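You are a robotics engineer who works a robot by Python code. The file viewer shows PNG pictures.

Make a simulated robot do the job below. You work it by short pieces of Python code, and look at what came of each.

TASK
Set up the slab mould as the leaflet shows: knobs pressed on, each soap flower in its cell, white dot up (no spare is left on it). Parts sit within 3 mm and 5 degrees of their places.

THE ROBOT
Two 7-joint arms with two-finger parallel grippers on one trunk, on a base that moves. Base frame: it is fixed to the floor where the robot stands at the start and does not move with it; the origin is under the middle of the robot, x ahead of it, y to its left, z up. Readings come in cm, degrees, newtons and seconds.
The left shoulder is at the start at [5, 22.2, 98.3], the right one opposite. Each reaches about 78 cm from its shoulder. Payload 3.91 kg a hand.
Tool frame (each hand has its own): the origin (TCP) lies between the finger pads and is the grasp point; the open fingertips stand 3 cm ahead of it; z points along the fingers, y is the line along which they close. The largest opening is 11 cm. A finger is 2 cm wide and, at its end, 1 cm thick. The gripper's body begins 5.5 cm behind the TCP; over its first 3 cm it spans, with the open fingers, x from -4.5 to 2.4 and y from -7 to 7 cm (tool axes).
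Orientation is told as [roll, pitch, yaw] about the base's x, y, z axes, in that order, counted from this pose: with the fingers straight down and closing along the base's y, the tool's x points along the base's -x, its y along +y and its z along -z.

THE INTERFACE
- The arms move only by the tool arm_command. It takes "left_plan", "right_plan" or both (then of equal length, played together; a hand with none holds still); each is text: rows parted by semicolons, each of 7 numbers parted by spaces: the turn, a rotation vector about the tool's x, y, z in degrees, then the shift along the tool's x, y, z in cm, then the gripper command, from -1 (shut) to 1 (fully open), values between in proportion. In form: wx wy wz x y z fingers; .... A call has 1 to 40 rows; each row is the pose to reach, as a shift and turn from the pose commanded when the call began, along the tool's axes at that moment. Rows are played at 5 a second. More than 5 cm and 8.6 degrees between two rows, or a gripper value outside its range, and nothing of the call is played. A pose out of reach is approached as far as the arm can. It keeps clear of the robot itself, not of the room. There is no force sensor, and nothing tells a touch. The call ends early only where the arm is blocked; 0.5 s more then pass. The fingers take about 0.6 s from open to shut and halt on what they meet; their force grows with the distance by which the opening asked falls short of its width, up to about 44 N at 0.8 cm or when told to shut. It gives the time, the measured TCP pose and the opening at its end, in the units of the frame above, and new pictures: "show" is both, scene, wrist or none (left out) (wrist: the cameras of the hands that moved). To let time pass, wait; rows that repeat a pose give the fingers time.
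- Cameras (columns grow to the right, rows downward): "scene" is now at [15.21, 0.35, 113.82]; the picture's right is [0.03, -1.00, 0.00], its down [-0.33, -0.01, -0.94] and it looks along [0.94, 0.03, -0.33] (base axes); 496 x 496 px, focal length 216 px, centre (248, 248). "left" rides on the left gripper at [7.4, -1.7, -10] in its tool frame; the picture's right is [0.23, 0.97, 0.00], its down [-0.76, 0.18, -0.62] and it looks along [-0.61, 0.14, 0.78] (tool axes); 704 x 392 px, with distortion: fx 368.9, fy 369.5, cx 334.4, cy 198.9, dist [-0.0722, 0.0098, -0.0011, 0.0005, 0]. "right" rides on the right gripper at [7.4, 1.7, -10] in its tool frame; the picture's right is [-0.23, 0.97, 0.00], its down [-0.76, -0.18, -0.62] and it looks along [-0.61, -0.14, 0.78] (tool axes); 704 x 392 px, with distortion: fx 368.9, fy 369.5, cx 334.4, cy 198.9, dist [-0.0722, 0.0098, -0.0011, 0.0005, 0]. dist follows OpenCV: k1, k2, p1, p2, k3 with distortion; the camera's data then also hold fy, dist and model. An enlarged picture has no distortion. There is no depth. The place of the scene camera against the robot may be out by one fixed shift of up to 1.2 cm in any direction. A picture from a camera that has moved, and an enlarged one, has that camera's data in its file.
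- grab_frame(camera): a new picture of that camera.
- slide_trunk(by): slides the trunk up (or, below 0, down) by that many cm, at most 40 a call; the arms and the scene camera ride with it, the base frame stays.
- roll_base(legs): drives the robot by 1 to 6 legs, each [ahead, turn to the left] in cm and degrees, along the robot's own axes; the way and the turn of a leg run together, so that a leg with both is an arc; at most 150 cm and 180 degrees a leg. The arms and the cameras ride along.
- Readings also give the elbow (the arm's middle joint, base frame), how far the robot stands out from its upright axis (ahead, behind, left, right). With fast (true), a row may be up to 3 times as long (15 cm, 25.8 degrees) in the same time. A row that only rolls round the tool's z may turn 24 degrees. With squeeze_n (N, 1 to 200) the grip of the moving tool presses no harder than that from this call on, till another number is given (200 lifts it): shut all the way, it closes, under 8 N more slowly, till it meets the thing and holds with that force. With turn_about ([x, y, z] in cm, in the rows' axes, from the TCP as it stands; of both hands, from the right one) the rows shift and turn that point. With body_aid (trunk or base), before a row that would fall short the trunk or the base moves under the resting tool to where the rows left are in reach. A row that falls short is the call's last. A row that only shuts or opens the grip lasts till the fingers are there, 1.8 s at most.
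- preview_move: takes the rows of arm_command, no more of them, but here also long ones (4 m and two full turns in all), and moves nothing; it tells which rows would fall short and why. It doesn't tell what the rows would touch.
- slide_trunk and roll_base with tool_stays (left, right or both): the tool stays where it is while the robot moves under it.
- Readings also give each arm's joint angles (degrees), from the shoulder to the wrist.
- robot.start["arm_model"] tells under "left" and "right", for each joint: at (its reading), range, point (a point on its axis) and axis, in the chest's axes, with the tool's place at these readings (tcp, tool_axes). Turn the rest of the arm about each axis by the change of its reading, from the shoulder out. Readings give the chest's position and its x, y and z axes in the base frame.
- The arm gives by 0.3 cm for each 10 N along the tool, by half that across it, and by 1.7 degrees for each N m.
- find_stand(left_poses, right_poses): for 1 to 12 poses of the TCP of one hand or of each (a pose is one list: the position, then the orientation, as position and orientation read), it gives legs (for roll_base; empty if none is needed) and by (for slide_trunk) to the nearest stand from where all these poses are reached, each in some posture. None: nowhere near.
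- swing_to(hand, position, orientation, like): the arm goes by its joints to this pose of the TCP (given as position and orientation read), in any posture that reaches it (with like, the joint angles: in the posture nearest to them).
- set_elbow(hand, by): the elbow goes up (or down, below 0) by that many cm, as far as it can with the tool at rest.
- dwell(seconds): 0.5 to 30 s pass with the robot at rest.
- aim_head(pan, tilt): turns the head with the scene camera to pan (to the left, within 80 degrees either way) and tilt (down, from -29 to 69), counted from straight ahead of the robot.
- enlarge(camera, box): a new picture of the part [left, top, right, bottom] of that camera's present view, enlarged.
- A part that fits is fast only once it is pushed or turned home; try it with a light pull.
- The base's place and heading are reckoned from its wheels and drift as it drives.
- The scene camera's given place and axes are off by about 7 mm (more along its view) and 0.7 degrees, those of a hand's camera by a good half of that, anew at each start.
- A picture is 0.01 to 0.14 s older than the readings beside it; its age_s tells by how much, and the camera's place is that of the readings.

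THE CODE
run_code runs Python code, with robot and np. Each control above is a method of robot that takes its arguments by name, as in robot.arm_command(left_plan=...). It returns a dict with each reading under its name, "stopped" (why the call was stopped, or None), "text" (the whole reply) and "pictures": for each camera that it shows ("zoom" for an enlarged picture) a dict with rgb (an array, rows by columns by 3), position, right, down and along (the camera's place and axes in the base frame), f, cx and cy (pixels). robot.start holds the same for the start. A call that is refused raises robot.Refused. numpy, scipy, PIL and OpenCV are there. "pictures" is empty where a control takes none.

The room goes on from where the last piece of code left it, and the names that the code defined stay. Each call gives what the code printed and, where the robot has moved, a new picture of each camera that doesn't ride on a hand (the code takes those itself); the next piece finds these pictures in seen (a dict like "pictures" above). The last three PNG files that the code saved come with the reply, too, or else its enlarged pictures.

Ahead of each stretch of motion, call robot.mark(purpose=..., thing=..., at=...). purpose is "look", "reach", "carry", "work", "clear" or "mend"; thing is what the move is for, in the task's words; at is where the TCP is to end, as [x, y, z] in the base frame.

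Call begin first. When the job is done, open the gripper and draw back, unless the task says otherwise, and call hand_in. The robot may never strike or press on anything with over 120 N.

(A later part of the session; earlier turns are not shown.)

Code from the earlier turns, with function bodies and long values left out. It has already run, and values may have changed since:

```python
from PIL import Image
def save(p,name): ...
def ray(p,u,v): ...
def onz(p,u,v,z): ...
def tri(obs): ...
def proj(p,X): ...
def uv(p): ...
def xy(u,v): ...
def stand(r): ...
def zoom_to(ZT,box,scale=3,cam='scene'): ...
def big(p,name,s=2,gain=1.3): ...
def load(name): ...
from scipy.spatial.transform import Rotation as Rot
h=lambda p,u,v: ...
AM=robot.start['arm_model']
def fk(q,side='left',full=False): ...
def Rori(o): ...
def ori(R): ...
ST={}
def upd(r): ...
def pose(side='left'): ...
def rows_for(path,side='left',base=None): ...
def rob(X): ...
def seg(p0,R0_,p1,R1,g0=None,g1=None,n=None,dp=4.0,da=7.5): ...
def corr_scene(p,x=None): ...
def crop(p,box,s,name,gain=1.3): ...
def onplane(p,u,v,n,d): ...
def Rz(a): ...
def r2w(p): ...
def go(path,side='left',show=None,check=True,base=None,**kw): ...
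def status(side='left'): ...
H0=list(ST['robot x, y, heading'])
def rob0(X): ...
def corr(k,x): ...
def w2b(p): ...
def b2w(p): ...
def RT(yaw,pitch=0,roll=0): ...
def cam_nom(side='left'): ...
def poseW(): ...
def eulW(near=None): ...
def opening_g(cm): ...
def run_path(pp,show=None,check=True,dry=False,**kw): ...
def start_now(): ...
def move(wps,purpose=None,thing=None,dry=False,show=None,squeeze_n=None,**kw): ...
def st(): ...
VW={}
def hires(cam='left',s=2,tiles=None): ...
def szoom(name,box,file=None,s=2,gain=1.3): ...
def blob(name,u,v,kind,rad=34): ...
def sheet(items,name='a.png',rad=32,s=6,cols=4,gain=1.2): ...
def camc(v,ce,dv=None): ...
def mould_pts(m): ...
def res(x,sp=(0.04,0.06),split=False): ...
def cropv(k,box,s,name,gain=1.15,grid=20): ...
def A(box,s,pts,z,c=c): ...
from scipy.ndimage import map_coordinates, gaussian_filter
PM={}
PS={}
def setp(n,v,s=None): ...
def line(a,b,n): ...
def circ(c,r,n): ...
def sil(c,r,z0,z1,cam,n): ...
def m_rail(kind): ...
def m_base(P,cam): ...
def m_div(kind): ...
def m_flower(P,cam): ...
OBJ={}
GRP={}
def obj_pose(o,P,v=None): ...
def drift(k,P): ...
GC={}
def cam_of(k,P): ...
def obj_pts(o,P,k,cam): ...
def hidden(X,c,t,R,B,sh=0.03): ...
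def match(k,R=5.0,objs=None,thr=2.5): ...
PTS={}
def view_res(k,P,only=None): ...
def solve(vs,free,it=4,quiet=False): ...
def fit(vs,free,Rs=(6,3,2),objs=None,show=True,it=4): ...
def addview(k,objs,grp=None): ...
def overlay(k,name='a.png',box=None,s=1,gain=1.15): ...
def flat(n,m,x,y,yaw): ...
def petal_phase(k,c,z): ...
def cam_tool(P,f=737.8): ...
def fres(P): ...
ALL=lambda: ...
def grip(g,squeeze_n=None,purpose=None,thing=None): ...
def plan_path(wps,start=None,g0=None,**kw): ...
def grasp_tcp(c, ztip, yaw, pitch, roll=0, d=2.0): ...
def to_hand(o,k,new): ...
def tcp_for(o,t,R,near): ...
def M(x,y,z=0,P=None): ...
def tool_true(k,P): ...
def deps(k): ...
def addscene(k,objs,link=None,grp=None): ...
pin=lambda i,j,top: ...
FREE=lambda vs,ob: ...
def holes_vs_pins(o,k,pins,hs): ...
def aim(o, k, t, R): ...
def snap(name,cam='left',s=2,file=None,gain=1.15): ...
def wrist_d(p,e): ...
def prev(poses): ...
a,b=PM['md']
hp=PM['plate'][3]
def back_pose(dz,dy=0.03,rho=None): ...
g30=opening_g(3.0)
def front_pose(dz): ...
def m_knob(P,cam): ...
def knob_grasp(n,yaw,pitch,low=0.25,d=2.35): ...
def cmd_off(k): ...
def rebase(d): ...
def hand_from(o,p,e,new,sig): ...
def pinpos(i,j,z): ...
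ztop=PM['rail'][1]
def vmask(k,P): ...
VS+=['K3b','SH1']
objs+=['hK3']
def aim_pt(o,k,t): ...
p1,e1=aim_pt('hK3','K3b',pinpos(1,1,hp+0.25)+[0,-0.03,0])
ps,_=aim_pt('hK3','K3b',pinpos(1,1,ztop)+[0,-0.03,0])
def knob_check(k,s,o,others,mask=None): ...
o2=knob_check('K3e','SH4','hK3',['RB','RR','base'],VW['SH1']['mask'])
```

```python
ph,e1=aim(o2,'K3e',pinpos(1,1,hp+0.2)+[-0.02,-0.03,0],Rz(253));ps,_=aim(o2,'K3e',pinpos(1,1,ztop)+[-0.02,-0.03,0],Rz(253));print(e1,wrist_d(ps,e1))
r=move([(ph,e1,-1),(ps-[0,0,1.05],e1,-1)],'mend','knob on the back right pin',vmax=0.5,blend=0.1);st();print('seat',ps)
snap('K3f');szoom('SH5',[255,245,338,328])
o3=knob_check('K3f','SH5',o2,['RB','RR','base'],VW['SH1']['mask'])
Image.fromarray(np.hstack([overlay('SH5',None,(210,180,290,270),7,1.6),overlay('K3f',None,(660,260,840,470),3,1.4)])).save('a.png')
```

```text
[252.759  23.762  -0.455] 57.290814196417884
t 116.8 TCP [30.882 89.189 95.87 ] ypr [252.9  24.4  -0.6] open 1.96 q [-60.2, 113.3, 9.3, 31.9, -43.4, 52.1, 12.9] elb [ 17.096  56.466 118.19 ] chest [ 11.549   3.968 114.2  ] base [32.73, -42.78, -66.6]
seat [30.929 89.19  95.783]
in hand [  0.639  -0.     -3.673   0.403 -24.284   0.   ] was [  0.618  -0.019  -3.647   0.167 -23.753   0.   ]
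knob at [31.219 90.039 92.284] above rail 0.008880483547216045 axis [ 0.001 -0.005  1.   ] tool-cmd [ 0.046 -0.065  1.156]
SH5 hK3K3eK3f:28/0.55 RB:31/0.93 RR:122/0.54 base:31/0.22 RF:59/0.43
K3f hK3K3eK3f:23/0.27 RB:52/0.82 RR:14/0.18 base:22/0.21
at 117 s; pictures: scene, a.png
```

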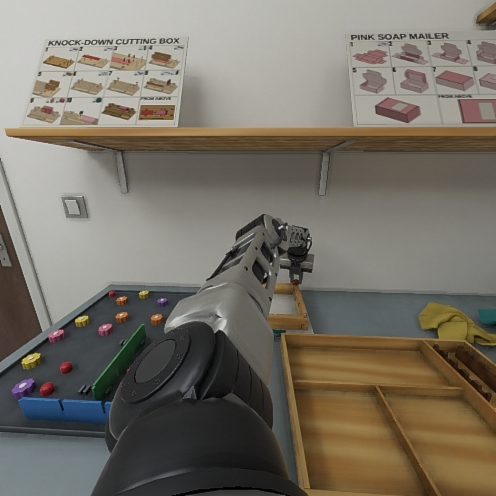

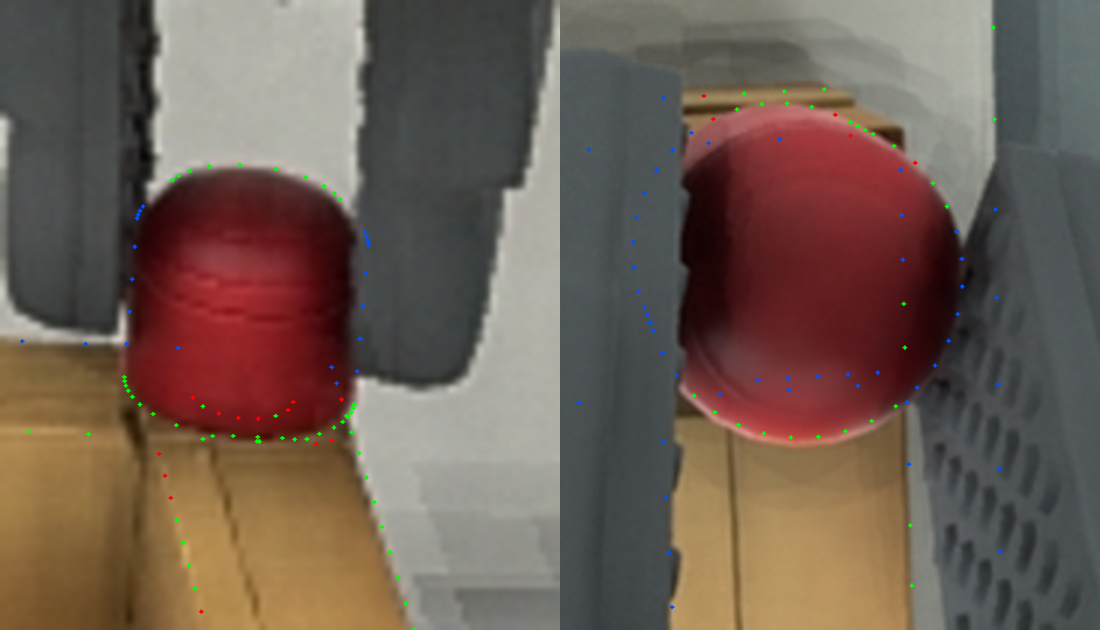

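```python
robot.mark(purpose='work',thing='knob on the back right pin: light pull',at=[round(float(v),2) for v in w2b(ps+[0,0,0.6])])
move([(ps-[0,0,0.05],e1,-1)],vmax=0.6);st()
grip(-1,squeeze_n=1.5);st()
move([(ps+[0,0,0.6],e1,-1)],vmax=0.25);st()
snap('K3g');szoom('SH6',[255,245,338,328])
setp('NBR',np.r_[pinpos(1,1,ztop),0,0,0],[.1,.1,.5,1,1,.01])
addview('K3g',['NBR','RB','RR','base']);addscene('SH6',['NBR','RB','RR','base','RF'],'K3g');VW['SH6']['mask']=VW['SH1']['mask']
fit(['K3g','SH6'],['dvK3g','dvSH6','NBR'],Rs=(8,4,2));print(PM['NBR'][:3]-pinpos(1,1,ztop))
Image.fromarray(np.hstack([overlay('SH6',None,(210,180,290,270),7,1.6),overlay('K3g',None,(660,240,840,450),3,1.4)])).save('a.png')
```

```text
t 117.6 TCP [30.89  89.229 95.88 ] ypr [252.9  23.9  -0.5] open 1.96 q [-59.1, 113.3, 8.8, 32.1, -43.7, 52.7, 12.9] elb [ 17.028  56.377 118.74 ] chest [ 11.559   4.393 114.28 ] base [32.74, -42.79, -66.6]
t 118.4 TCP [30.878 89.221 95.88 ] ypr [252.9  23.9  -0.3] open 2.04 q [-58.6, 113.1, 8.6, 32.5, -43.9, 52.6, 12.9] elb [ 16.887  56.119 118.87 ] chest [ 11.587   4.429 114.31 ] base [32.73, -42.78, -66.6]
t 119.8 TCP [30.807 89.275 96.51 ] ypr [252.7  24.1  -0.5] open 2.05 q [-56.6, 113.2, 7.5, 33.2, -44.9, 52.9, 13.4] elb [ 16.53   56.066 118.88 ] chest [ 11.573   4.411 114.31 ] base [32.73, -42.78, -66.6]
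dvK3g [ 0.038 -0.187  0.002  0.007  0.007 -0.107] +- [0.009 0.009 0.021 0.06  0.065 0.037]
dvSH6 [-0.028  0.051 -0.012 -0.048  0.05  -0.102] +- [0.045 0.046 0.051 0.033 0.052 0.035]
NBR [31.218 90.007 92.402  0.769  1.38  -0.   ] +- [0.018 0.014 0.027 0.59  0.742 0.01 ]
[-0.013 -0.066  0.127]
SH6 NBR:19/0.77 RB:34/0.38 RR:122/0.48 base:31/0.26 RF:59/0.48
K3g NBR:24/0.33 RB:51/0.91 RR:25/0.28 base:22/0.30
at 120 s; pictures: scene, a.png
```

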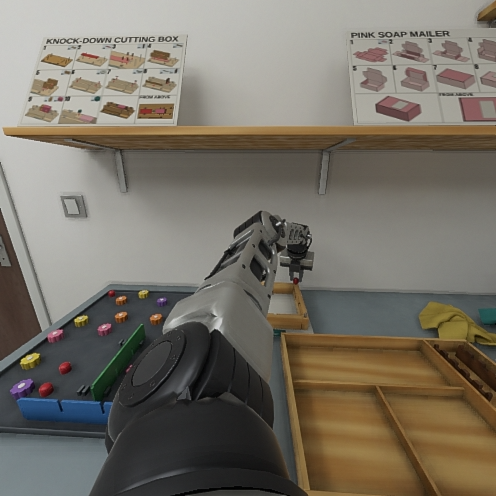

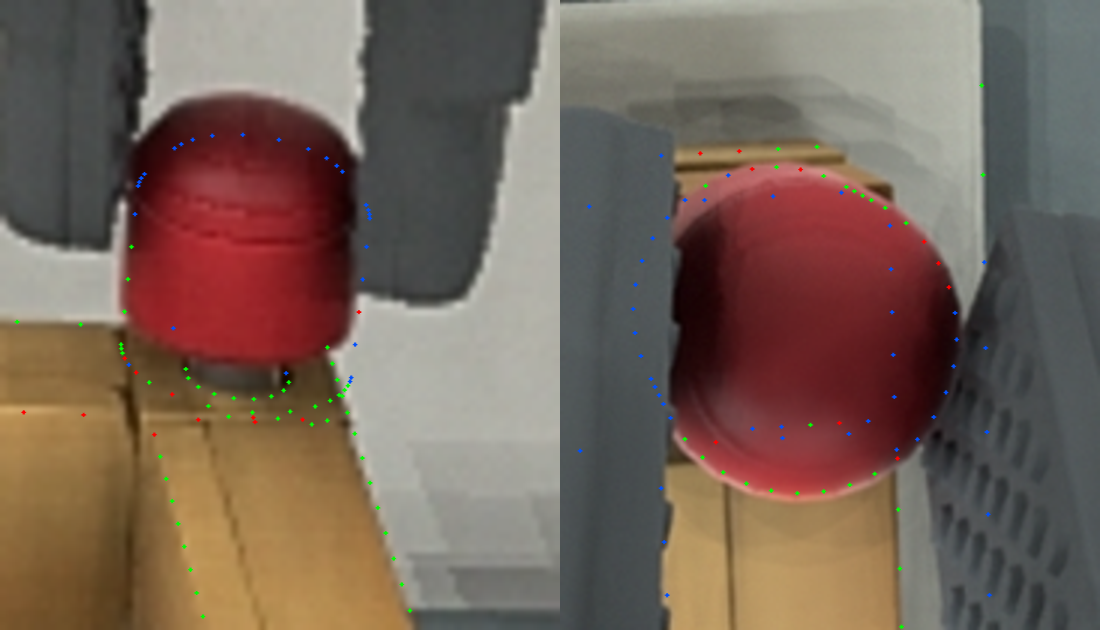

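```python
def knob_gap(s):
    # height of the red knob's lower edge against the rail, in the scene zoom
    v=VW[s];addscene(s,['RB','RR','RF','base']);v['mask']=VW['SH1']['mask']+[np.array([(440,300),(550,300),(550,492),(440,492)])/2]
    fit([s],['dv'+s],Rs=(4,2),show=False);c=cam_of(s,PM);q=pinpos(1,1,ztop);d=c['position']-q;d[2]=0;d/=np.linalg.norm(d)
    zs=np.arange(-0.5,2.4,0.01);prof=0
    for an in(-25,-12,0,12,25):
        X=q+PM['knob'][0]*(Rz(an)@d)+np.outer(zs,[0,0,1]);uv_=proj(c,X)-0.5;im=v['rgb'].astype(float)
        ch=[map_coordinates(im[...,i],[uv_[:,1],uv_[:,0]],order=1) for i in range(3)];prof=prof+(ch[0]-ch[1])/(ch[0]+ch[1]+1)/5
    i=np.argmax(prof>0.5);return zs[i]
for s_ in('SH1','SH2','SH3','SH4','SH5','SH6'):
    VW[s_+'x']=dict(VW[s_]);print(s_,round(knob_gap(s_+'x'),3))
robot.mark(purpose='mend',thing='knob on the back right pin',at=[round(float(v),2) for v in w2b(ps)])
grip(-1,squeeze_n=200)
move([(ps+[0,0,1.7],e1,-1)],vmax=0.8)
LOG=[]
def probe(dz,tag):
    s_=f'P{len(LOG)}';szoom(s_,[255,245,338,328]);g_=knob_gap(s_);LOG.append((dz,g_));print(tag,'cmd',round(dz,2),'knob',round(g_,3),'diff',round(g_-dz,3),'read z',round(poseW()[0][2]-ps[2],2))
probe(1.7,'clear')
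snap('K3h');o4=knob_check('K3h',None,o3,['RB','RR','base']);print(obj_pose(o4,PM,'K3h')[0]-pinpos(1,1,hp))
```

```text
SH1 1.86
SH2 0.08
SH3 0.81
SH4 1.81
SH5 0.05
SH6 0.59
clear cmd 1.7 knob 1.64 diff -0.06 read z 1.82
in hand [  0.726   0.034  -3.876   0.418 -23.162   0.   ] was [  0.639  -0.     -3.673   0.403 -24.284   0.   ]
knob at [31.229 90.201 93.698] above rail 1.423418422366467 axis [-0.006 -0.007  1.   ] tool-cmd [0.02  0.165 0.056]
[-0.002  0.128  0.204]
at 121 s; pictures: scene, 402_zoom.png, 403_zoom.png, 404_zoom.png
```

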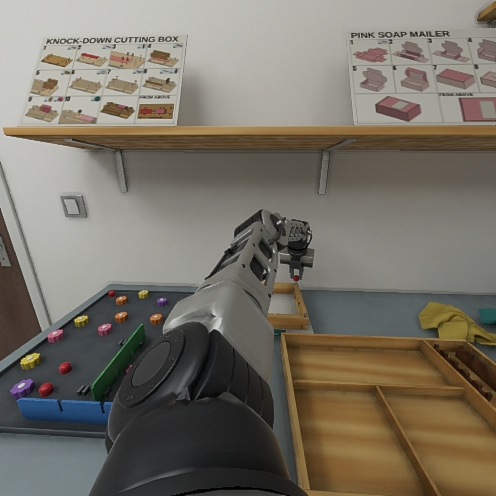

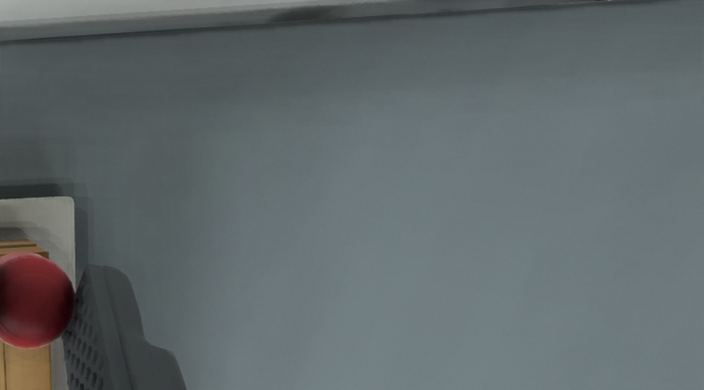

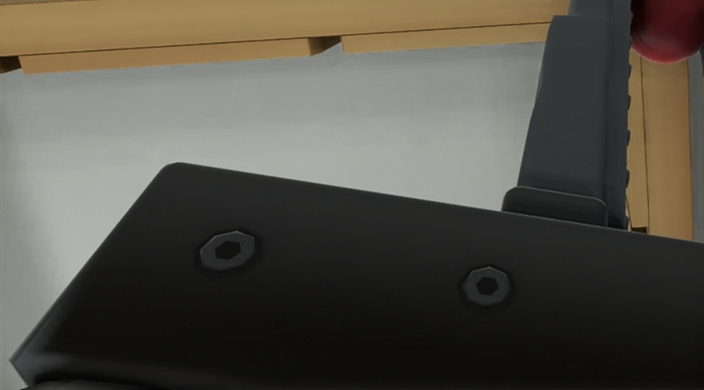

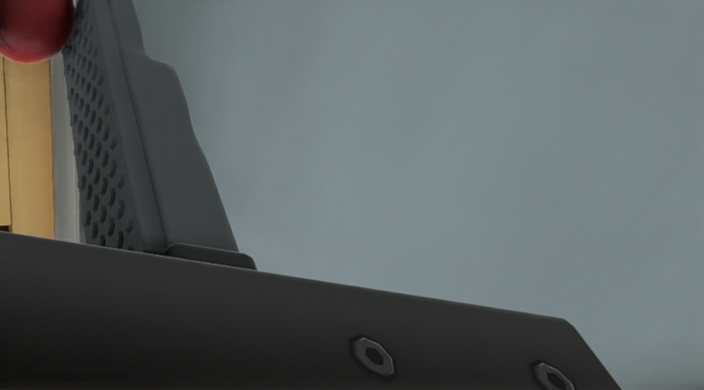

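```python
addscene('P0',[o4,'RB','RR','RF','base'],'K3h');VW['P0']['mask']=VW['SH1']['mask']
fit(['K3h','P0'],['dvK3h','dvP0',o4],Rs=(4,2),show=False);print(PM[o4],obj_pose(o4,PM,'K3h')[0]-pinpos(1,1,hp))
ps,e1=aim_pt(o4,'K3h',pinpos(1,1,ztop)+[-0.01,-0.03,0]);print(ps)
for dz in(0.9,0.55,0.3,0.1,-0.15):
    move([(ps+[0,0,dz],e1,-1)],vmax=0.5);probe(dz,'down')
Image.fromarray(np.hstack([np.array(Image.fromarray(VW[f'P{i}']['rgb']).crop((215,170,280,255)).resize((260,340),Image.BICUBIC)) for i in range(len(LOG))])).save('a.png')
```

```text
[  0.702   0.027  -3.828   0.596 -23.512   0.   ] [-0.008  0.133  0.257]
[30.927 89.027 96.007]
down cmd 0.9 knob 1.22 diff 0.32 read z 1.18
down cmd 0.55 knob 1.19 diff 0.64 read z 1.16
down cmd 0.3 knob 0.38 diff 0.08 read z 0.39
down cmd 0.1 knob 0.31 diff 0.21 read z 0.26
down cmd -0.15 knob 0.14 diff 0.29 read z 0.0
at 125 s; pictures: scene, a.png
```

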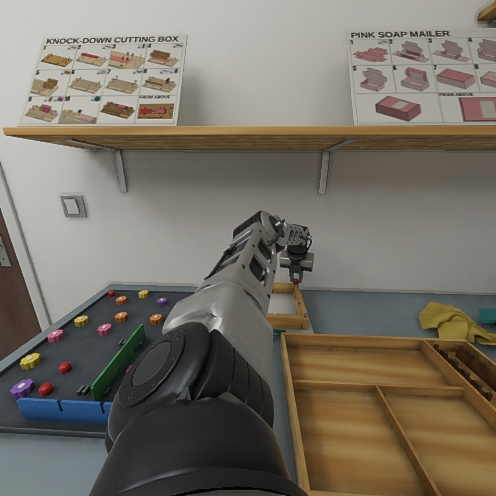

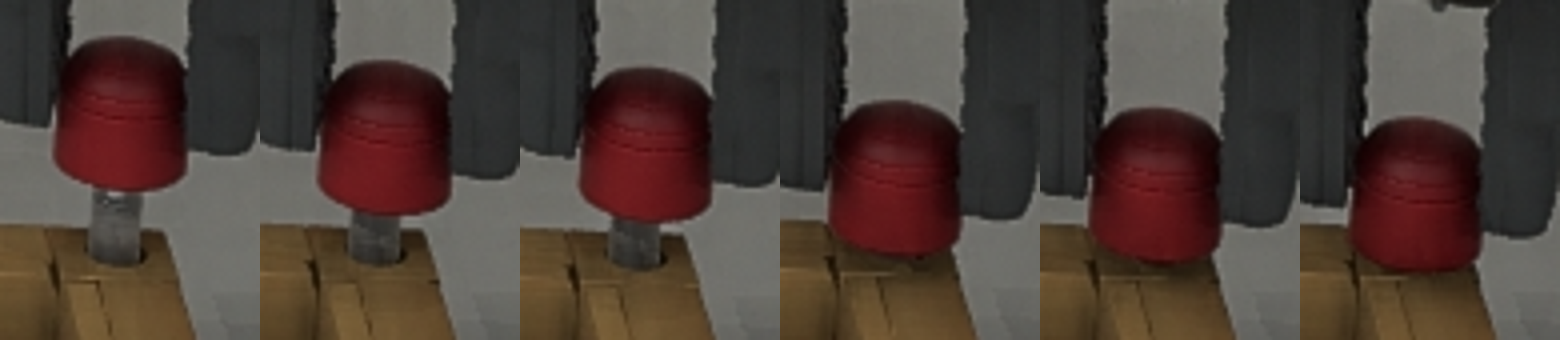

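```python
for dz in(-0.35,-0.7):
    move([(ps+[0,0,dz],e1,-1)],vmax=0.5);probe(dz,'down')
for dz in(-0.1,0.08):
    move([(ps+[0,0,dz],e1,-1)],vmax=0.5);probe(dz,'up')
Image.fromarray(np.hstack([np.array(Image.fromarray(VW[f'P{i}']['rgb']).crop((215,170,280,255)).resize((260,340),Image.BICUBIC)) for i in range(5,len(LOG))])).save('a.png')
```

```text
down cmd -0.35 knob 0.05 diff 0.4 read z -0.04
down cmd -0.7 knob 0.06 diff 0.76 read z -0.05
up cmd -0.1 knob 0.06 diff 0.16 read z -0.05
up cmd 0.08 knob 0.06 diff -0.02 read z -0.04
at 127 s; pictures: scene, a.png
```

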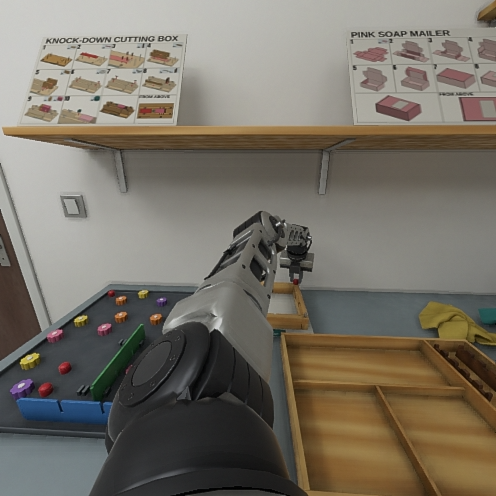

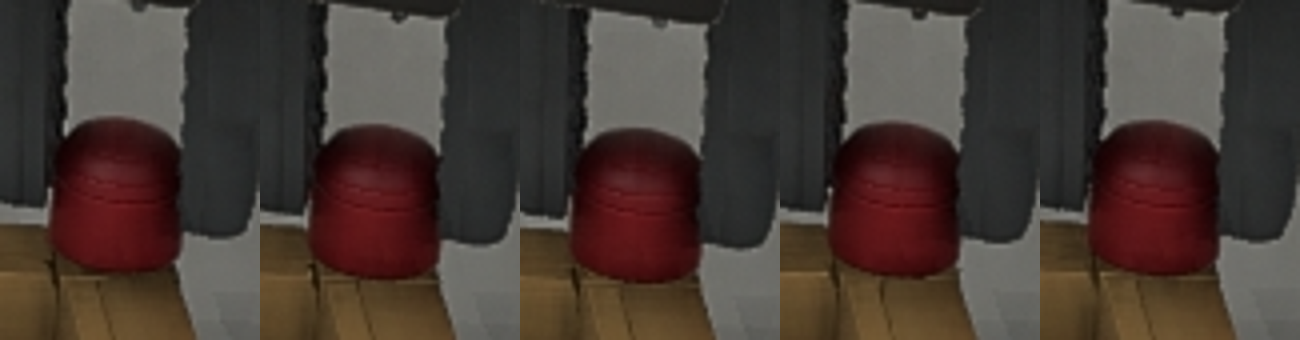

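```python
robot.mark(purpose='work',thing='knob on the back right pin: light pull',at=[round(float(v),2) for v in w2b(ps+[0,0,0.16])])
move([(ps+[0,0,0.16],e1,-1)],vmax=0.5);probe(0.16,'up')
Image.fromarray(np.hstack([np.array(Image.fromarray(VW[f'P{i}']['rgb']).crop((215,170,280,255)).resize((390,510),Image.BICUBIC)) for i in range(len(LOG)-2,len(LOG))])).save('a.png')
```

```text
up cmd 0.16 knob 0.05 diff -0.11 read z -0.04
at 128 s; pictures: scene, a.png
```

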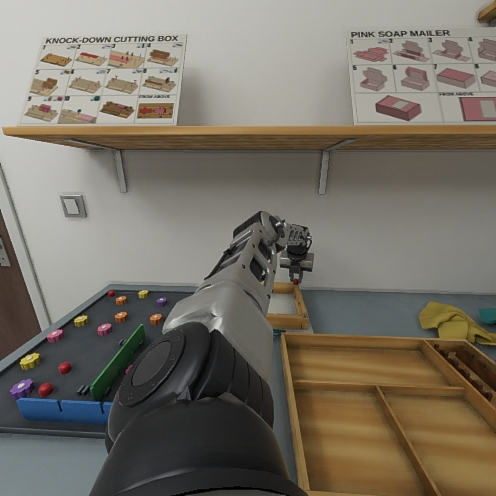

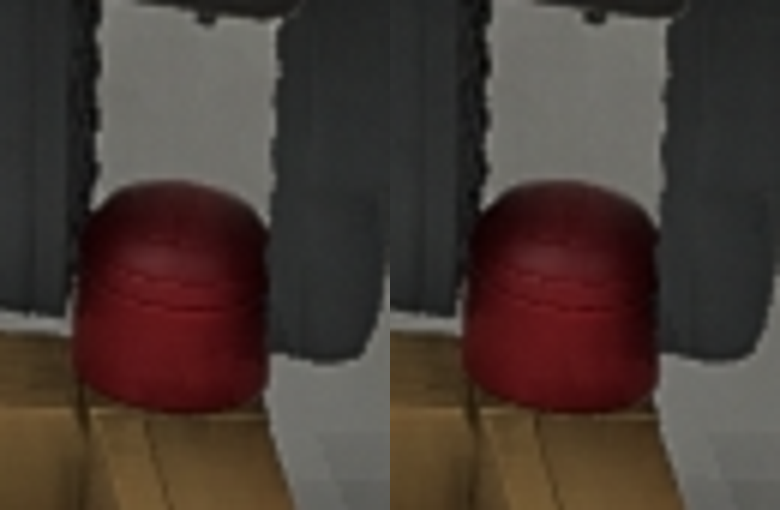

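```python
robot.mark(purpose='clear',thing='knob on the back right pin',at=[round(float(v),2) for v in w2b(ps+[0,0,3])])
run_path([(ps+[0,0,0.0],e1,-1),(ps+[0,0,0.0],e1,g30)],check=False,squeeze_n=200)
probe(0,'free')
setp('NBR',np.r_[pinpos(1,1,ztop),0,0,0],[.1,.1,.5,1,1,.01])
ek=(300,24,0);pg=knob_grasp('K2',300,24);print(pg,wrist_d(pg,ek))
W_=[(ps+[-0.5,-1.5,5],e1,g30),(pg+[0,0,11],ek,g30),(pg+[0,0,4.5],ek,g30)]
print(move(W_+[(pg,ek,g30)],dry=True))
move(W_,'reach','second knob');st()
snap('K2a');addview('K2a',['K2','K1','purple2','yellow1','pink2','G1','purple1']);fit(['K2a'],['dvK2a'],Rs=(8,4,2));overlay('K2a','a.png');print(cmd_off('K2a'))
szoom('SI1',[215,262,315,362],'b.png');
```

```text
free cmd 0 knob 0.07 diff 0.07 read z 0.2
[-27.865  52.581  89.965] 40.90196780984799
(21, 'every row is in reach')
t 134.0 TCP [-27.847  52.646  94.47 ] ypr [300.   24.2  -0. ] open 2.96 q [-52.9, 0.5, 122.7, 100.9, -129.9, 98.9, 5.3] elb [-12.24   23.906  97.28 ] chest [ 11.628   4.38  114.36 ] base [32.73, -42.78, -66.6]
dvK2a [-0.022 -0.018 -0.034  0.05  -0.101  0.058] +- [0.009 0.008 0.006 0.051 0.049 0.025]
K2a K2:34/0.66 purple2:35/1.20 yellow1:12/0.41 G1:51/0.23 purple1:41/0.90
[ 0.088  0.118 -0.062]
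at 134 s; pictures: scene, a.png, b.png
```

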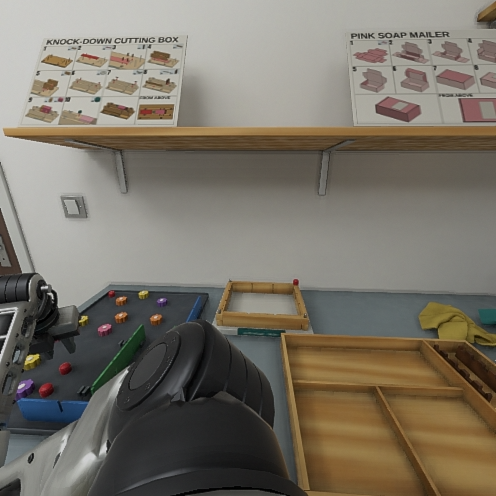

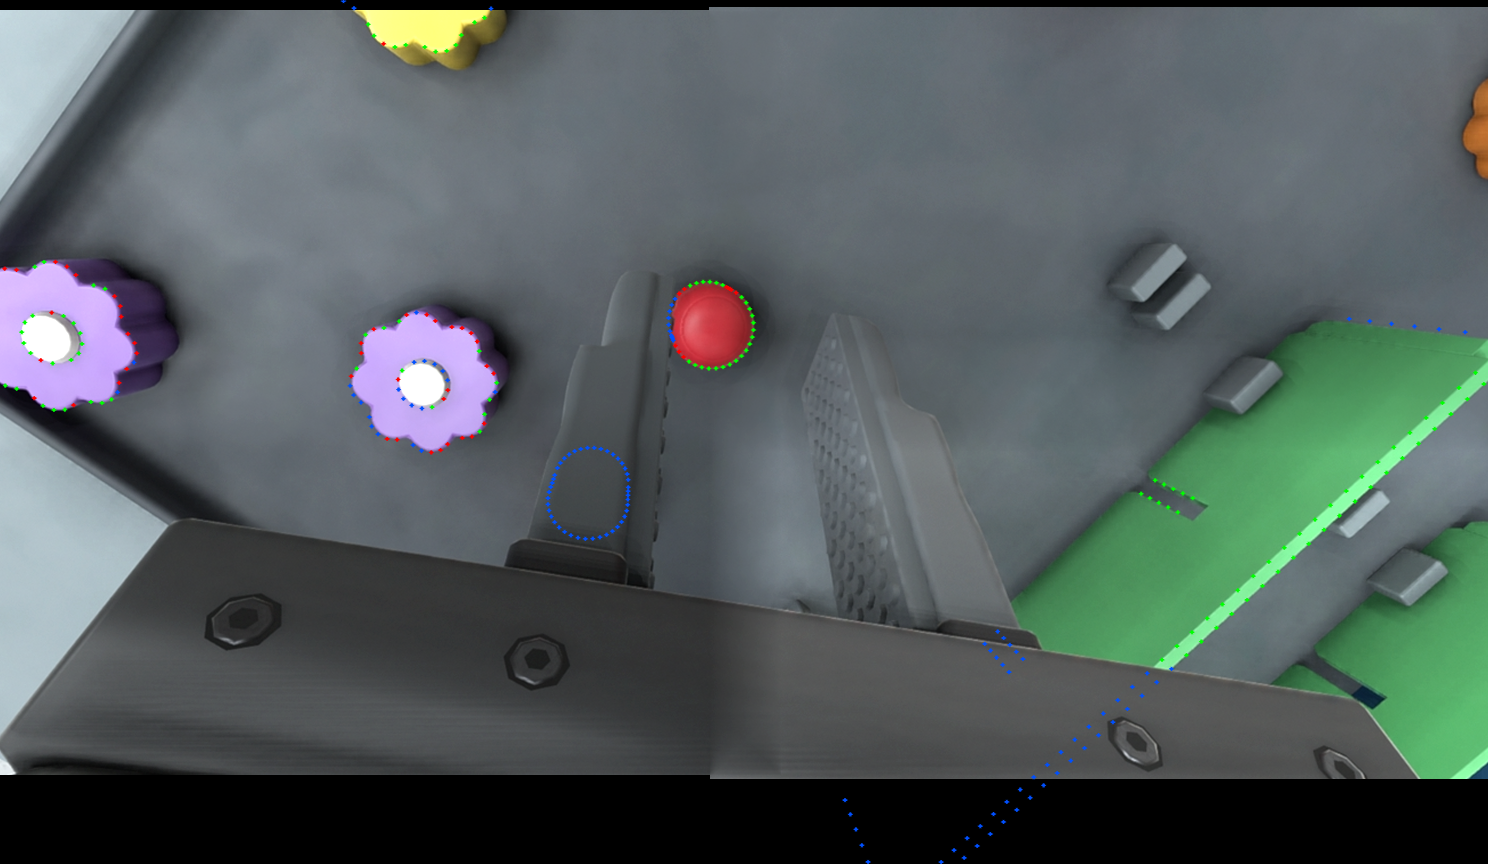

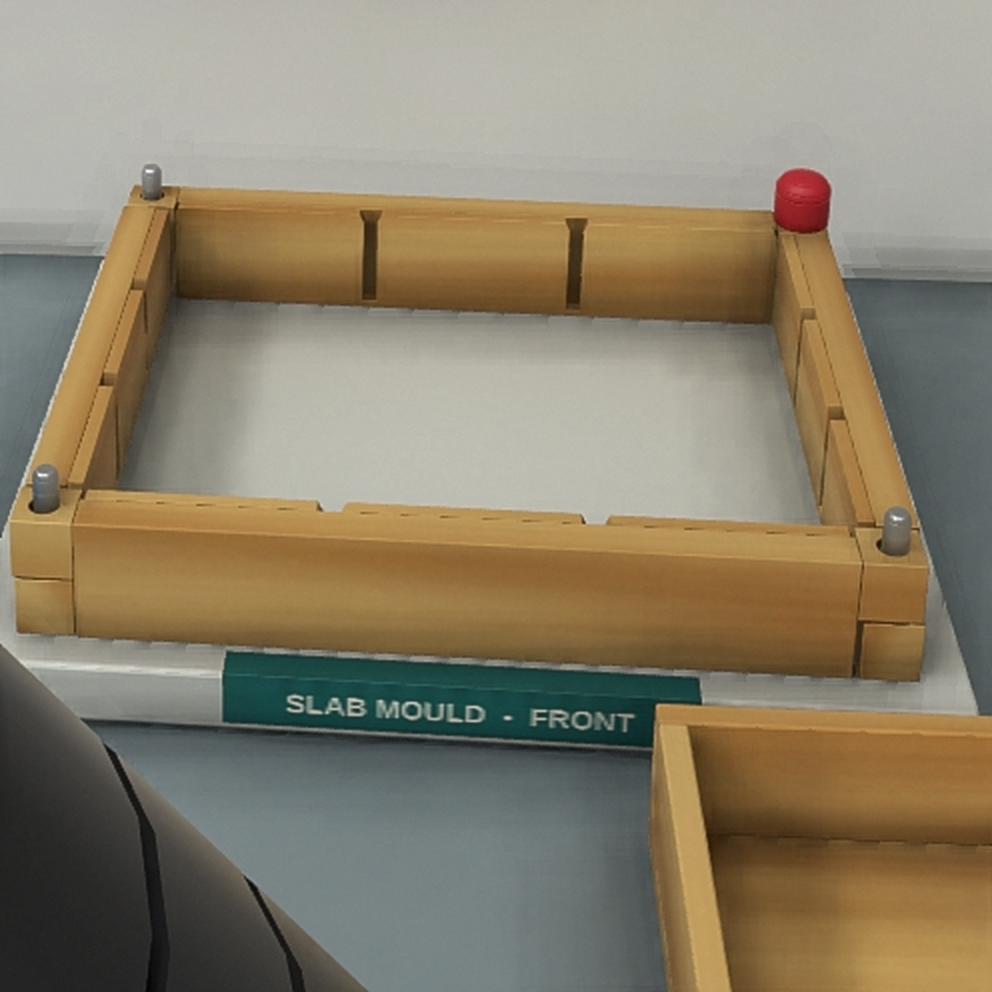

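```python
szoom('SI2',[0,270,220,490]);big(VW['SI2'],'a.png')
LIM=np.array(AM['left']['range'])
def chestW(): return b2w(ST['chest position']),Rz(ST['robot x, y, heading'][2]-H0[2])
def fkW(q,ch=None):
    c,Rc=ch or chestW();x,T,pts,axs=fk(q,full=True);return c+Rc@x,Rc@T,c+pts@Rc.T,axs@Rc.T
def ik(p,R,q0,fix=None,ch=None,it=30,gain=0.0):
    q=np.array(q0,float)
    for _ in range(it):
        x,T,pts,axs=fkW(q,ch);e=np.r_[p-x,20*Rot.from_matrix(R@T.T).as_rotvec()]
        J=np.vstack([np.cross(axs,x-pts).T,20*axs.T]);W=np.ones(7)
        if fix: W[fix[0]]=0;q[fix[0]]=fix[1]
        for _2 in range(3):
            Jw=J*W;dq=np.degrees(Jw.T@np.linalg.solve(Jw@Jw.T+0.3*np.eye(6),e));bad=((q+dq<LIM[:,0])|(q+dq>LIM[:,1]))&(W>0)
            if not bad.any():break
            q[bad]=np.clip(q+dq,LIM[:,0],LIM[:,1])[bad];W[bad]=0
        q=np.clip(q+np.clip(dq,-15,15)*(W>0),LIM[:,0],LIM[:,1])
        if np.linalg.norm(e)<0.02:break
    return q,np.linalg.norm(e)
qn=np.array(ST['left_joint angles']);print(fkW(qn)[0],fkW(qn)[2][3],poseW()[0])
eb=(275,24,0);pb=pinpos(-1,1,hp+0.6)+np.array([0.08,-0.9,3.4])
pp=plan_path([(pg,ek,-1),(pg+[0,0,12],ek,-1),(pb+[0,-2,5],eb,-1),(pb,eb,-1)],start=start_now())
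for fix in(None,(0,-64),(0,-50),(0,-35)):
    q=qn.copy();out=[]
    for p,e,g in pp:
        q,er=ik(p,RT(*e),q,fix);el=fkW(q)[2][3];out.append(f'({el[0]:.0f},{el[1]:.0f},{el[2]:.0f})'+('!' if er>0.3 else ''))
    print(fix,' '.join(out),q.round(0))
```

```text
[-27.821  52.614  94.499] [-12.518  23.782  97.276] [-27.847  52.646  94.47 ]
None (-12,23,96) (-12,24,97) (-14,24,99) (-15,26,101) (-15,28,101) (-15,30,101) (-14,33,101) (-14,35,101) (-13,38,102) (-12,40,103) (-11,43,103) (-10,45,104) (-8,48,105) (-6,50,107) (-3,52,108) (-1,54,110) (0,54,110) (1,55,110) [ -53.   74.   79.   46. -123.   78.   21.]
(0, -64) (-14,20,102) (-14,20,102) (-15,22,102) (-15,24,102) (-16,26,102) (-16,29,103) (-16,31,103) (-15,34,103) (-14,37,104) (-14,39,104) (-12,42,105) (-11,45,106) (-9,47,107) (-7,50,108) (-4,52,110) (-1,54,111) (-0,54,111) (0,55,111) [ -64.   75.   83.   46. -116.   76.   23.]
(0, -50) (-12,24,96) (-12,24,96) (-12,27,97) (-12,30,97)! (-12,31,97)! (-12,33,98)! (-12,35,98)! (-11,38,99) (-11,40,99) (-10,42,100) (-9,44,101) (-8,46,102) (-6,48,104) (-5,50,105) (-3,52,107) (-0,54,109) (1,54,110) (1,55,110) [ -50.   74.   78.   46. -125.   79.   21.]
(0, -35) (-7,31,92) (-7,32,92) (-7,34,93)! (-7,37,94)! (-7,38,94)! (-7,37,93)! (-7,38,94)! (-7,40,95)! (-6,42,96)! (-6,44,97)! (-5,46,98)! (-4,48,100) (-3,50,101) (-2,51,103) (-0,53,105) (1,54,108) (2,55,108) (2,55,108) [ -35.   73.   75.   46. -135.   83.   18.]
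at 134 s; pictures: a.png
```

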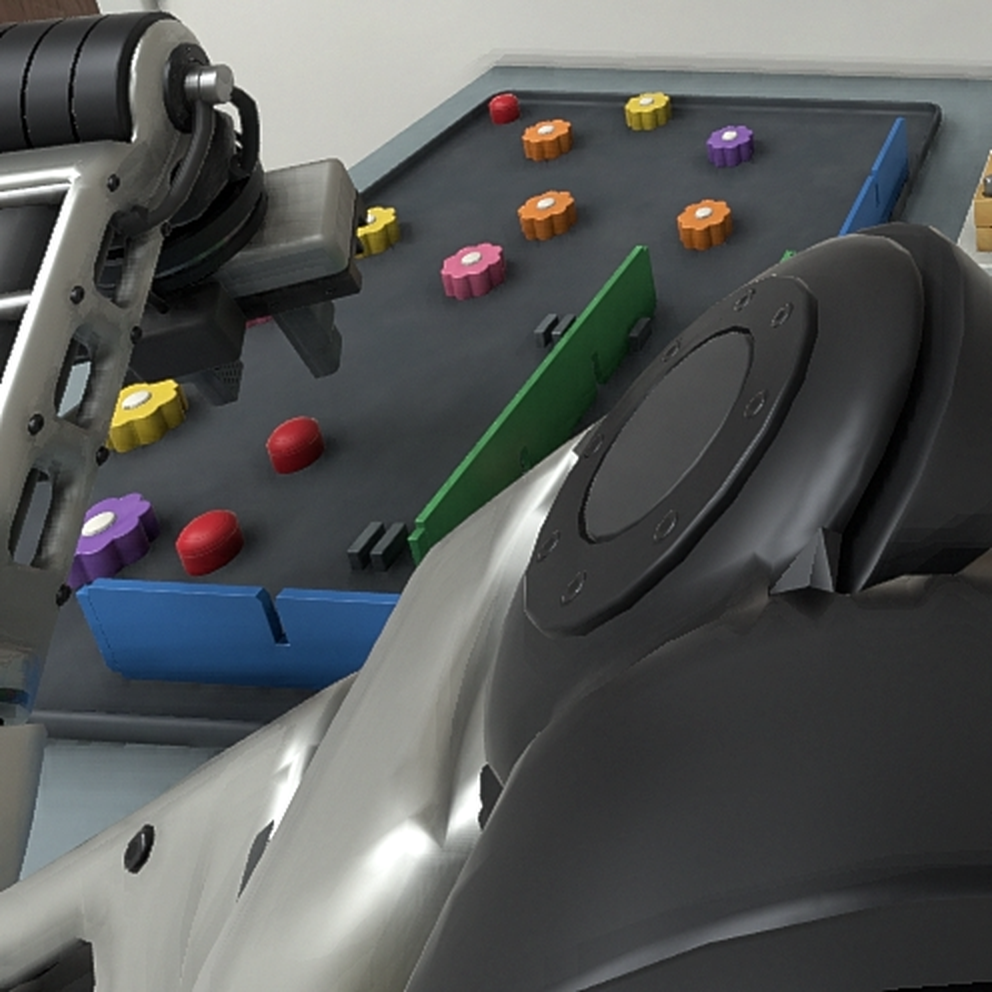

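```python
VS+=['K2a']
rebase(cmd_off('K2a')*0.7)
move([(pg,ek,g30)],'reach','second knob',vmax=2.5);st()
hand_from('K2',pg,ek,'hK2',[.2,.04,.2,.5,3,.01])
grip(-1,squeeze_n=200)
yk=272;pt,et=tcp_for('hK2',pinpos(-1,1,hp+0.35),Rz(yk),yk);print(pt,et,wrist_d(pt,et))
W_=[(pg+[0,0,13],ek,-1),(pt+[-0.5,-2,4.5],et,-1),(pt,et,-1)]
move(W_,'carry','knob for the back left pin',blend=2.5);st()
snap('K2b');addview('K2b',['hK2','RB','RL','base']);fit(['K2b'],['dvK2b','hK2'],Rs=(8,4,2));overlay('K2b','a.png');print(cmd_off('K2b'))
szoom('SJ1',[200,245,283,328]);addscene('SJ1',['hK2','RB','RL','RF','base'],'K2b');overlay('SJ1','b.png',s=2);
```

```text
t 135.3 TCP [-27.892  52.573  89.95 ] ypr [299.9  23.9   0.1] open 2.96 q [-48.6, -1.5, 119.8, 99.4, -133.2, 93.5, 3.0] elb [-11.145  22.982  95.12 ] chest [ 11.553   4.415 114.25 ] base [32.73, -42.78, -66.6]
[ 6.21  90.057 97.241] [272.  24.   0.] 55.39347114116962
t 139.6 TCP [ 6.048 89.949 97.35 ] ypr [272.   23.9   0.1] open 2.0 q [-45.8, 73.0, 78.7, 46.6, -127.7, 80.4, 16.4] elb [  1.06   54.472 109.01 ] chest [ 11.65    4.335 114.17 ] base [32.73, -42.78, -66.6]
dvK2b [ 0.165 -0.055  0.035  0.035 -0.013 -0.171] +- [0.011 0.01  0.024 0.06  0.061 0.03 ]
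hK2 [  0.575   0.005  -3.663   0.02  -23.018   0.   ] +- [0.033 0.02  0.069 0.459 0.666 0.01 ]
K2b hK2:23/0.30 RB:59/0.47 RL:14/0.96 base:32/0.11
[ 0.032 -0.069  0.046]
SJ1
at 140 s; pictures: scene, a.png, b.png
```

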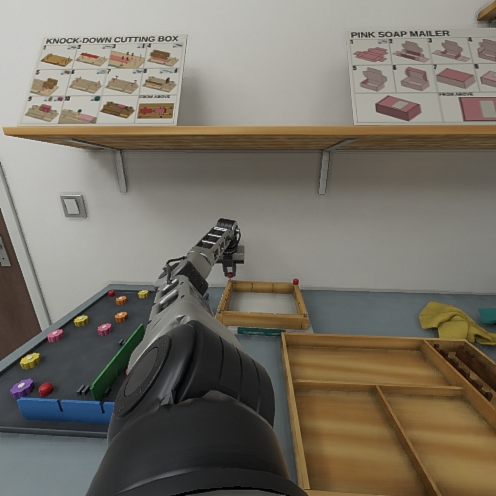

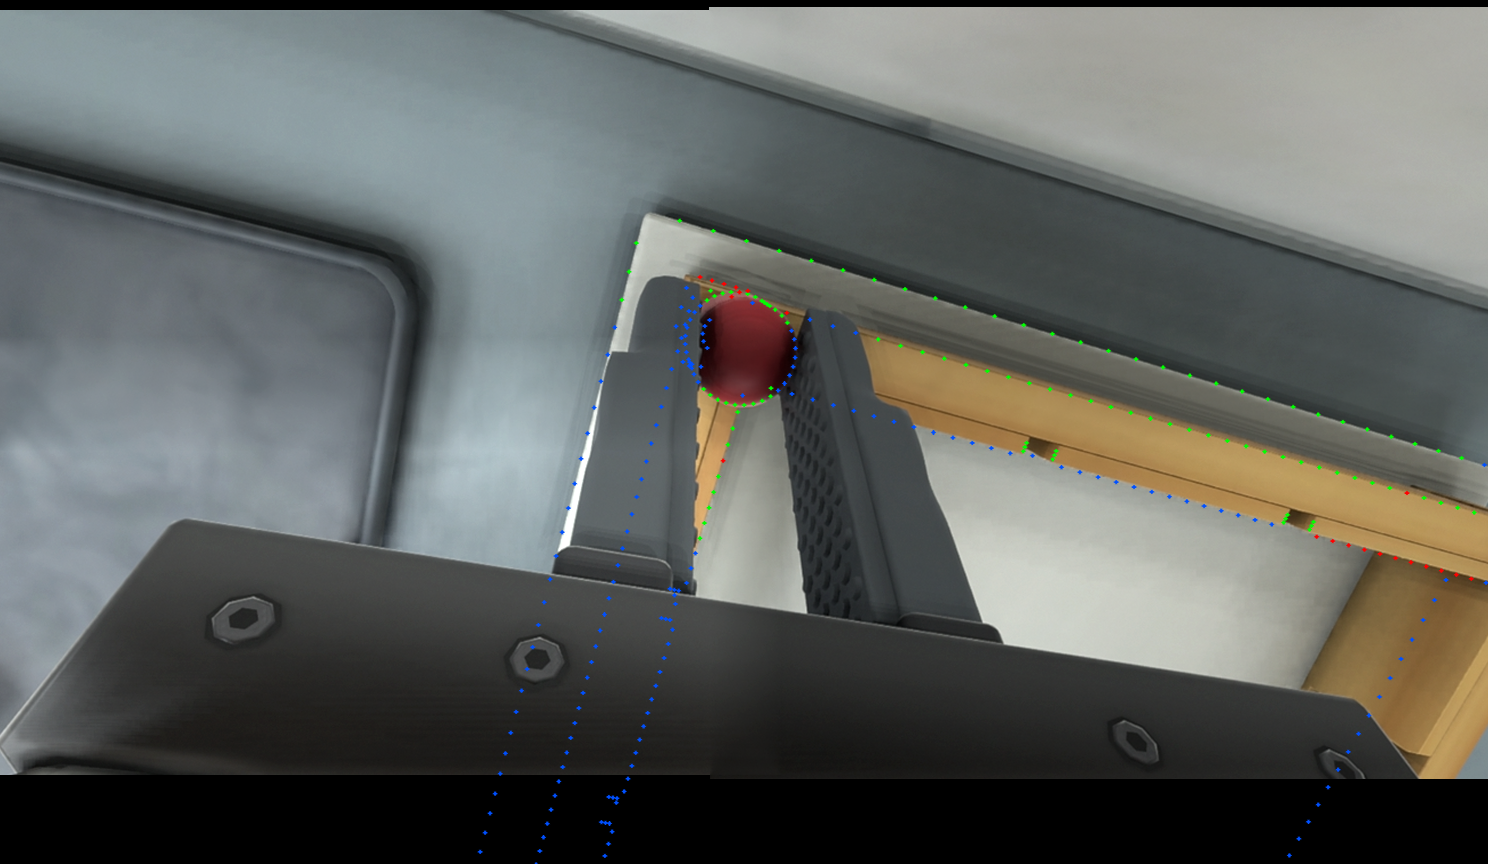

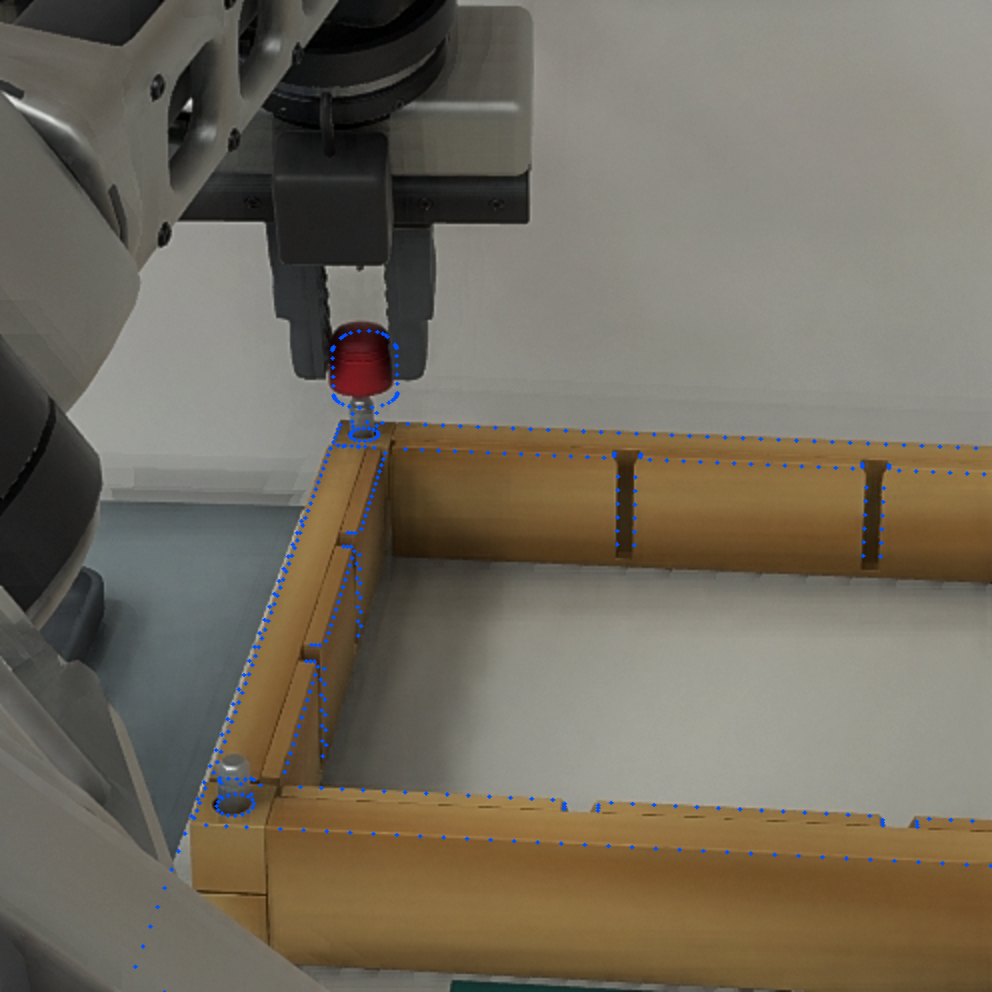

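```python
MOULD=['base','RL','RR','RB','RF']
def shift_objs(names,d,c):
    # undo a camera-group drift d=(dx,dy,dyaw) about c by moving the objects instead
    R=Rz(d[2]);td=np.array(c)-R@np.array(c)+[d[0],d[1],0]
    for n in names:
        p=PM[n];q=R.T@(np.array([p[0],p[1],0])-td);p[:2]=q[:2]
        if OBJ[n][1]=='flat':
            if OBJ[n][0]!='K':p[2]-=d[2]
        if n in PS: PS[n][0][:2]=p[:2]
def refit_mould(vs,extra=[],Rs=(5,3,2)):
    setp('mg',np.zeros(3),[.3,.3,.4]);GC['mg']=[18.3,80.2,0];old={k:GRP[k] for k in vs}
    for k in vs: GRP[k]='mg';PM['dv'+k][:]=0
    fit(vs,['mg']+['dv'+k for k in vs]+extra,Rs=Rs,show=False);print('mould moved by',-PM['mg'])
    shift_objs(MOULD,PM['mg'],GC['mg'])
    for k in vs: GRP[k]=old[k]
VW['SJ1']['mask']=[np.array([(0,0),(300,0),(110,330),(110,690),(175,870),(340,992),(0,992)])/2]
addscene('SI1',MOULD);VW['SI1']['mask']=[np.array([(0,640),(110,745),(370,992),(0,992)])/2,np.array([(650,698),(992,708),(992,992),(650,992)])/2,np.array([(768,160),(838,160),(838,240),(768,240)])/2]
PTS['SJ1']=[('base',pin(-1,-1,1),232.5/2,761/2,1.0)]
refit_mould(['K2b','SJ1','SI1'],['hK2','RB','RL','RF','RR'])
for n in MOULD+['hK2']:print(n,PM[n])
print([M(0,b)[:2],M(0,-b)[:2],M(-a,0)[:2],M(a,0)[:2]])
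t_,R_=obj_pose('hK2',PM,'K2b');print('knob-pin',t_-pinpos(-1,1,hp),'axis',R_[:,2],cmd_off('K2b'))
overlay('SI1',None)
Image.fromarray(np.hstack([overlay('SJ1',None,(140,145,220,235),7,1.6),overlay('K2b',None,(620,200,1040,515),2,1.4)])).save('a.png')
```

```text
mould moved by [-0.039  0.042  0.165]
base [18.279 80.3   -1.982]
RL [  5.732  80.727 -91.765]
RR [30.841 79.849 88.214]
RB [ 18.678  90.458 178.14 ]
RF [17.864 69.942 -1.82 ]
hK2 [  0.484  -0.019  -3.48    0.319 -24.348   0.   ]
[array([18.635, 90.586]), array([17.924, 70.014]), array([ 5.751, 80.734]), array([30.808, 79.866])]
knob-pin [-0.084 -0.045  0.464] axis [-0.008  0.008  1.   ] [-0.144 -0.05   0.094]
SI1 base:70/0.10 RL:122/0.26 RR:121/0.30 RB:133/0.27 RF:142/0.33
SJ1 hK2:19/0.33 RB:121/0.25 RL:125/0.32 RF:96/0.35 base:32/0.08
K2b hK2:22/0.39 RB:67/0.52 RL:6/0.56 base:29/0.04
at 140 s; pictures: a.png
```

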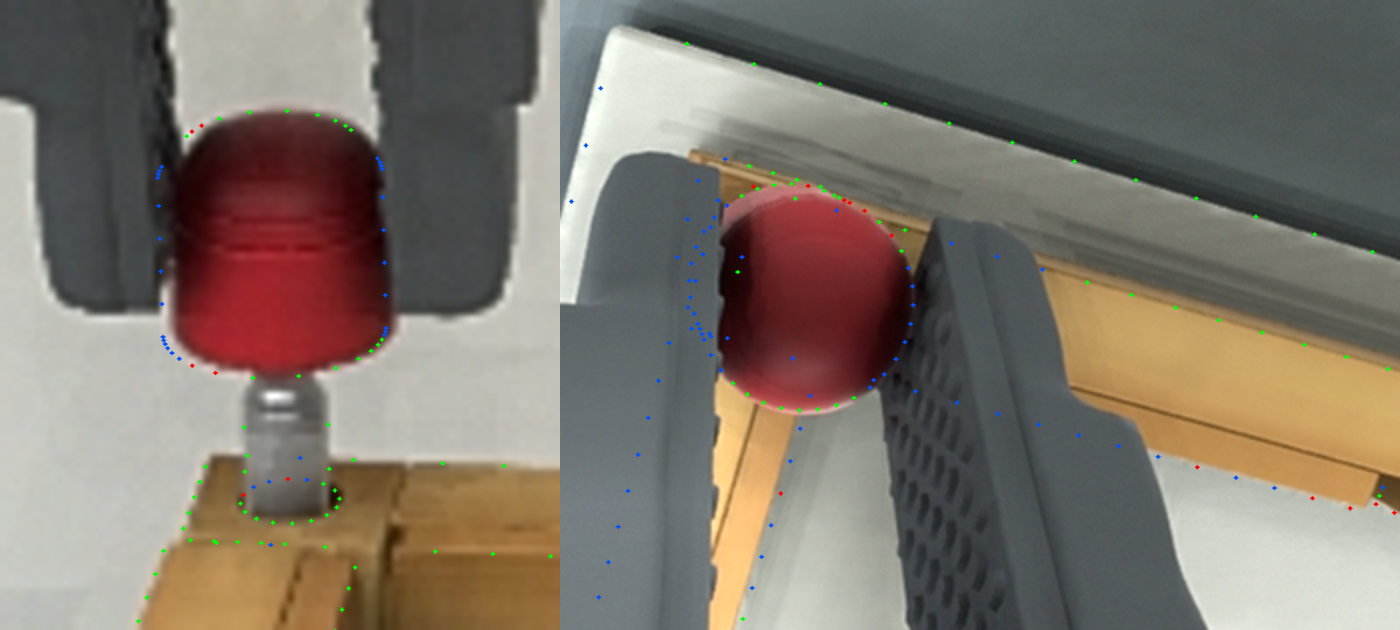

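```python
PM['dvK2b'][0]+=0.12
setp('mg',np.zeros(3),[.3,.3,.4]);vs=['K2b','SJ1','SI1']
for k in vs: GRP[k]='mg'
fit(vs,['mg','hK2','RB','RL','RF','RR']+['dv'+k for k in vs],Rs=(5,3,2),show=False);print(-PM['mg']);shift_objs(MOULD,PM['mg'],GC['mg'])
for k in vs: GRP[k]=None;print(k,PM['dv'+k])
for n in MOULD+['hK2']:print(n,PM[n])
t_,R_=obj_pose('hK2',PM,'K2b');print('knob-pin',t_-pinpos(-1,1,hp),'axis',R_[:,2],cmd_off('K2b'))
Image.fromarray(np.hstack([overlay('SJ1',None,(140,145,220,235),7,1.6),overlay('K2b',None,(620,200,1040,515),2,1.4)])).save('a.png')
```

```text
[-0.058  0.007  0.015]
K2b [ 0.021 -0.036  0.084 -0.014 -0.028  0.018]
SJ1 [-0.005  0.009 -0.002 -0.035  0.033  0.005]
SI1 [-0.014  0.027 -0.036 -0.023  0.031  0.006]
base [18.222 80.307 -1.966]
RL [  5.673  80.734 -91.769]
RR [30.784 79.852 88.24 ]
RB [ 18.611  90.464 178.147]
RF [17.802 69.945 -1.83 ]
hK2 [  0.471  -0.014  -3.461   0.26  -24.628   0.   ]
knob-pin [ 0.015 -0.044  0.487] axis [-0.008  0.012  1.   ] [-0.112 -0.049  0.095]
SJ1 hK2:22/0.54 RB:122/0.30 RL:125/0.29 RF:96/0.33 base:32/0.09
K2b hK2:21/0.29 RB:72/0.42 RL:12/0.24 base:33/0.04
at 140 s; pictures: a.png
```

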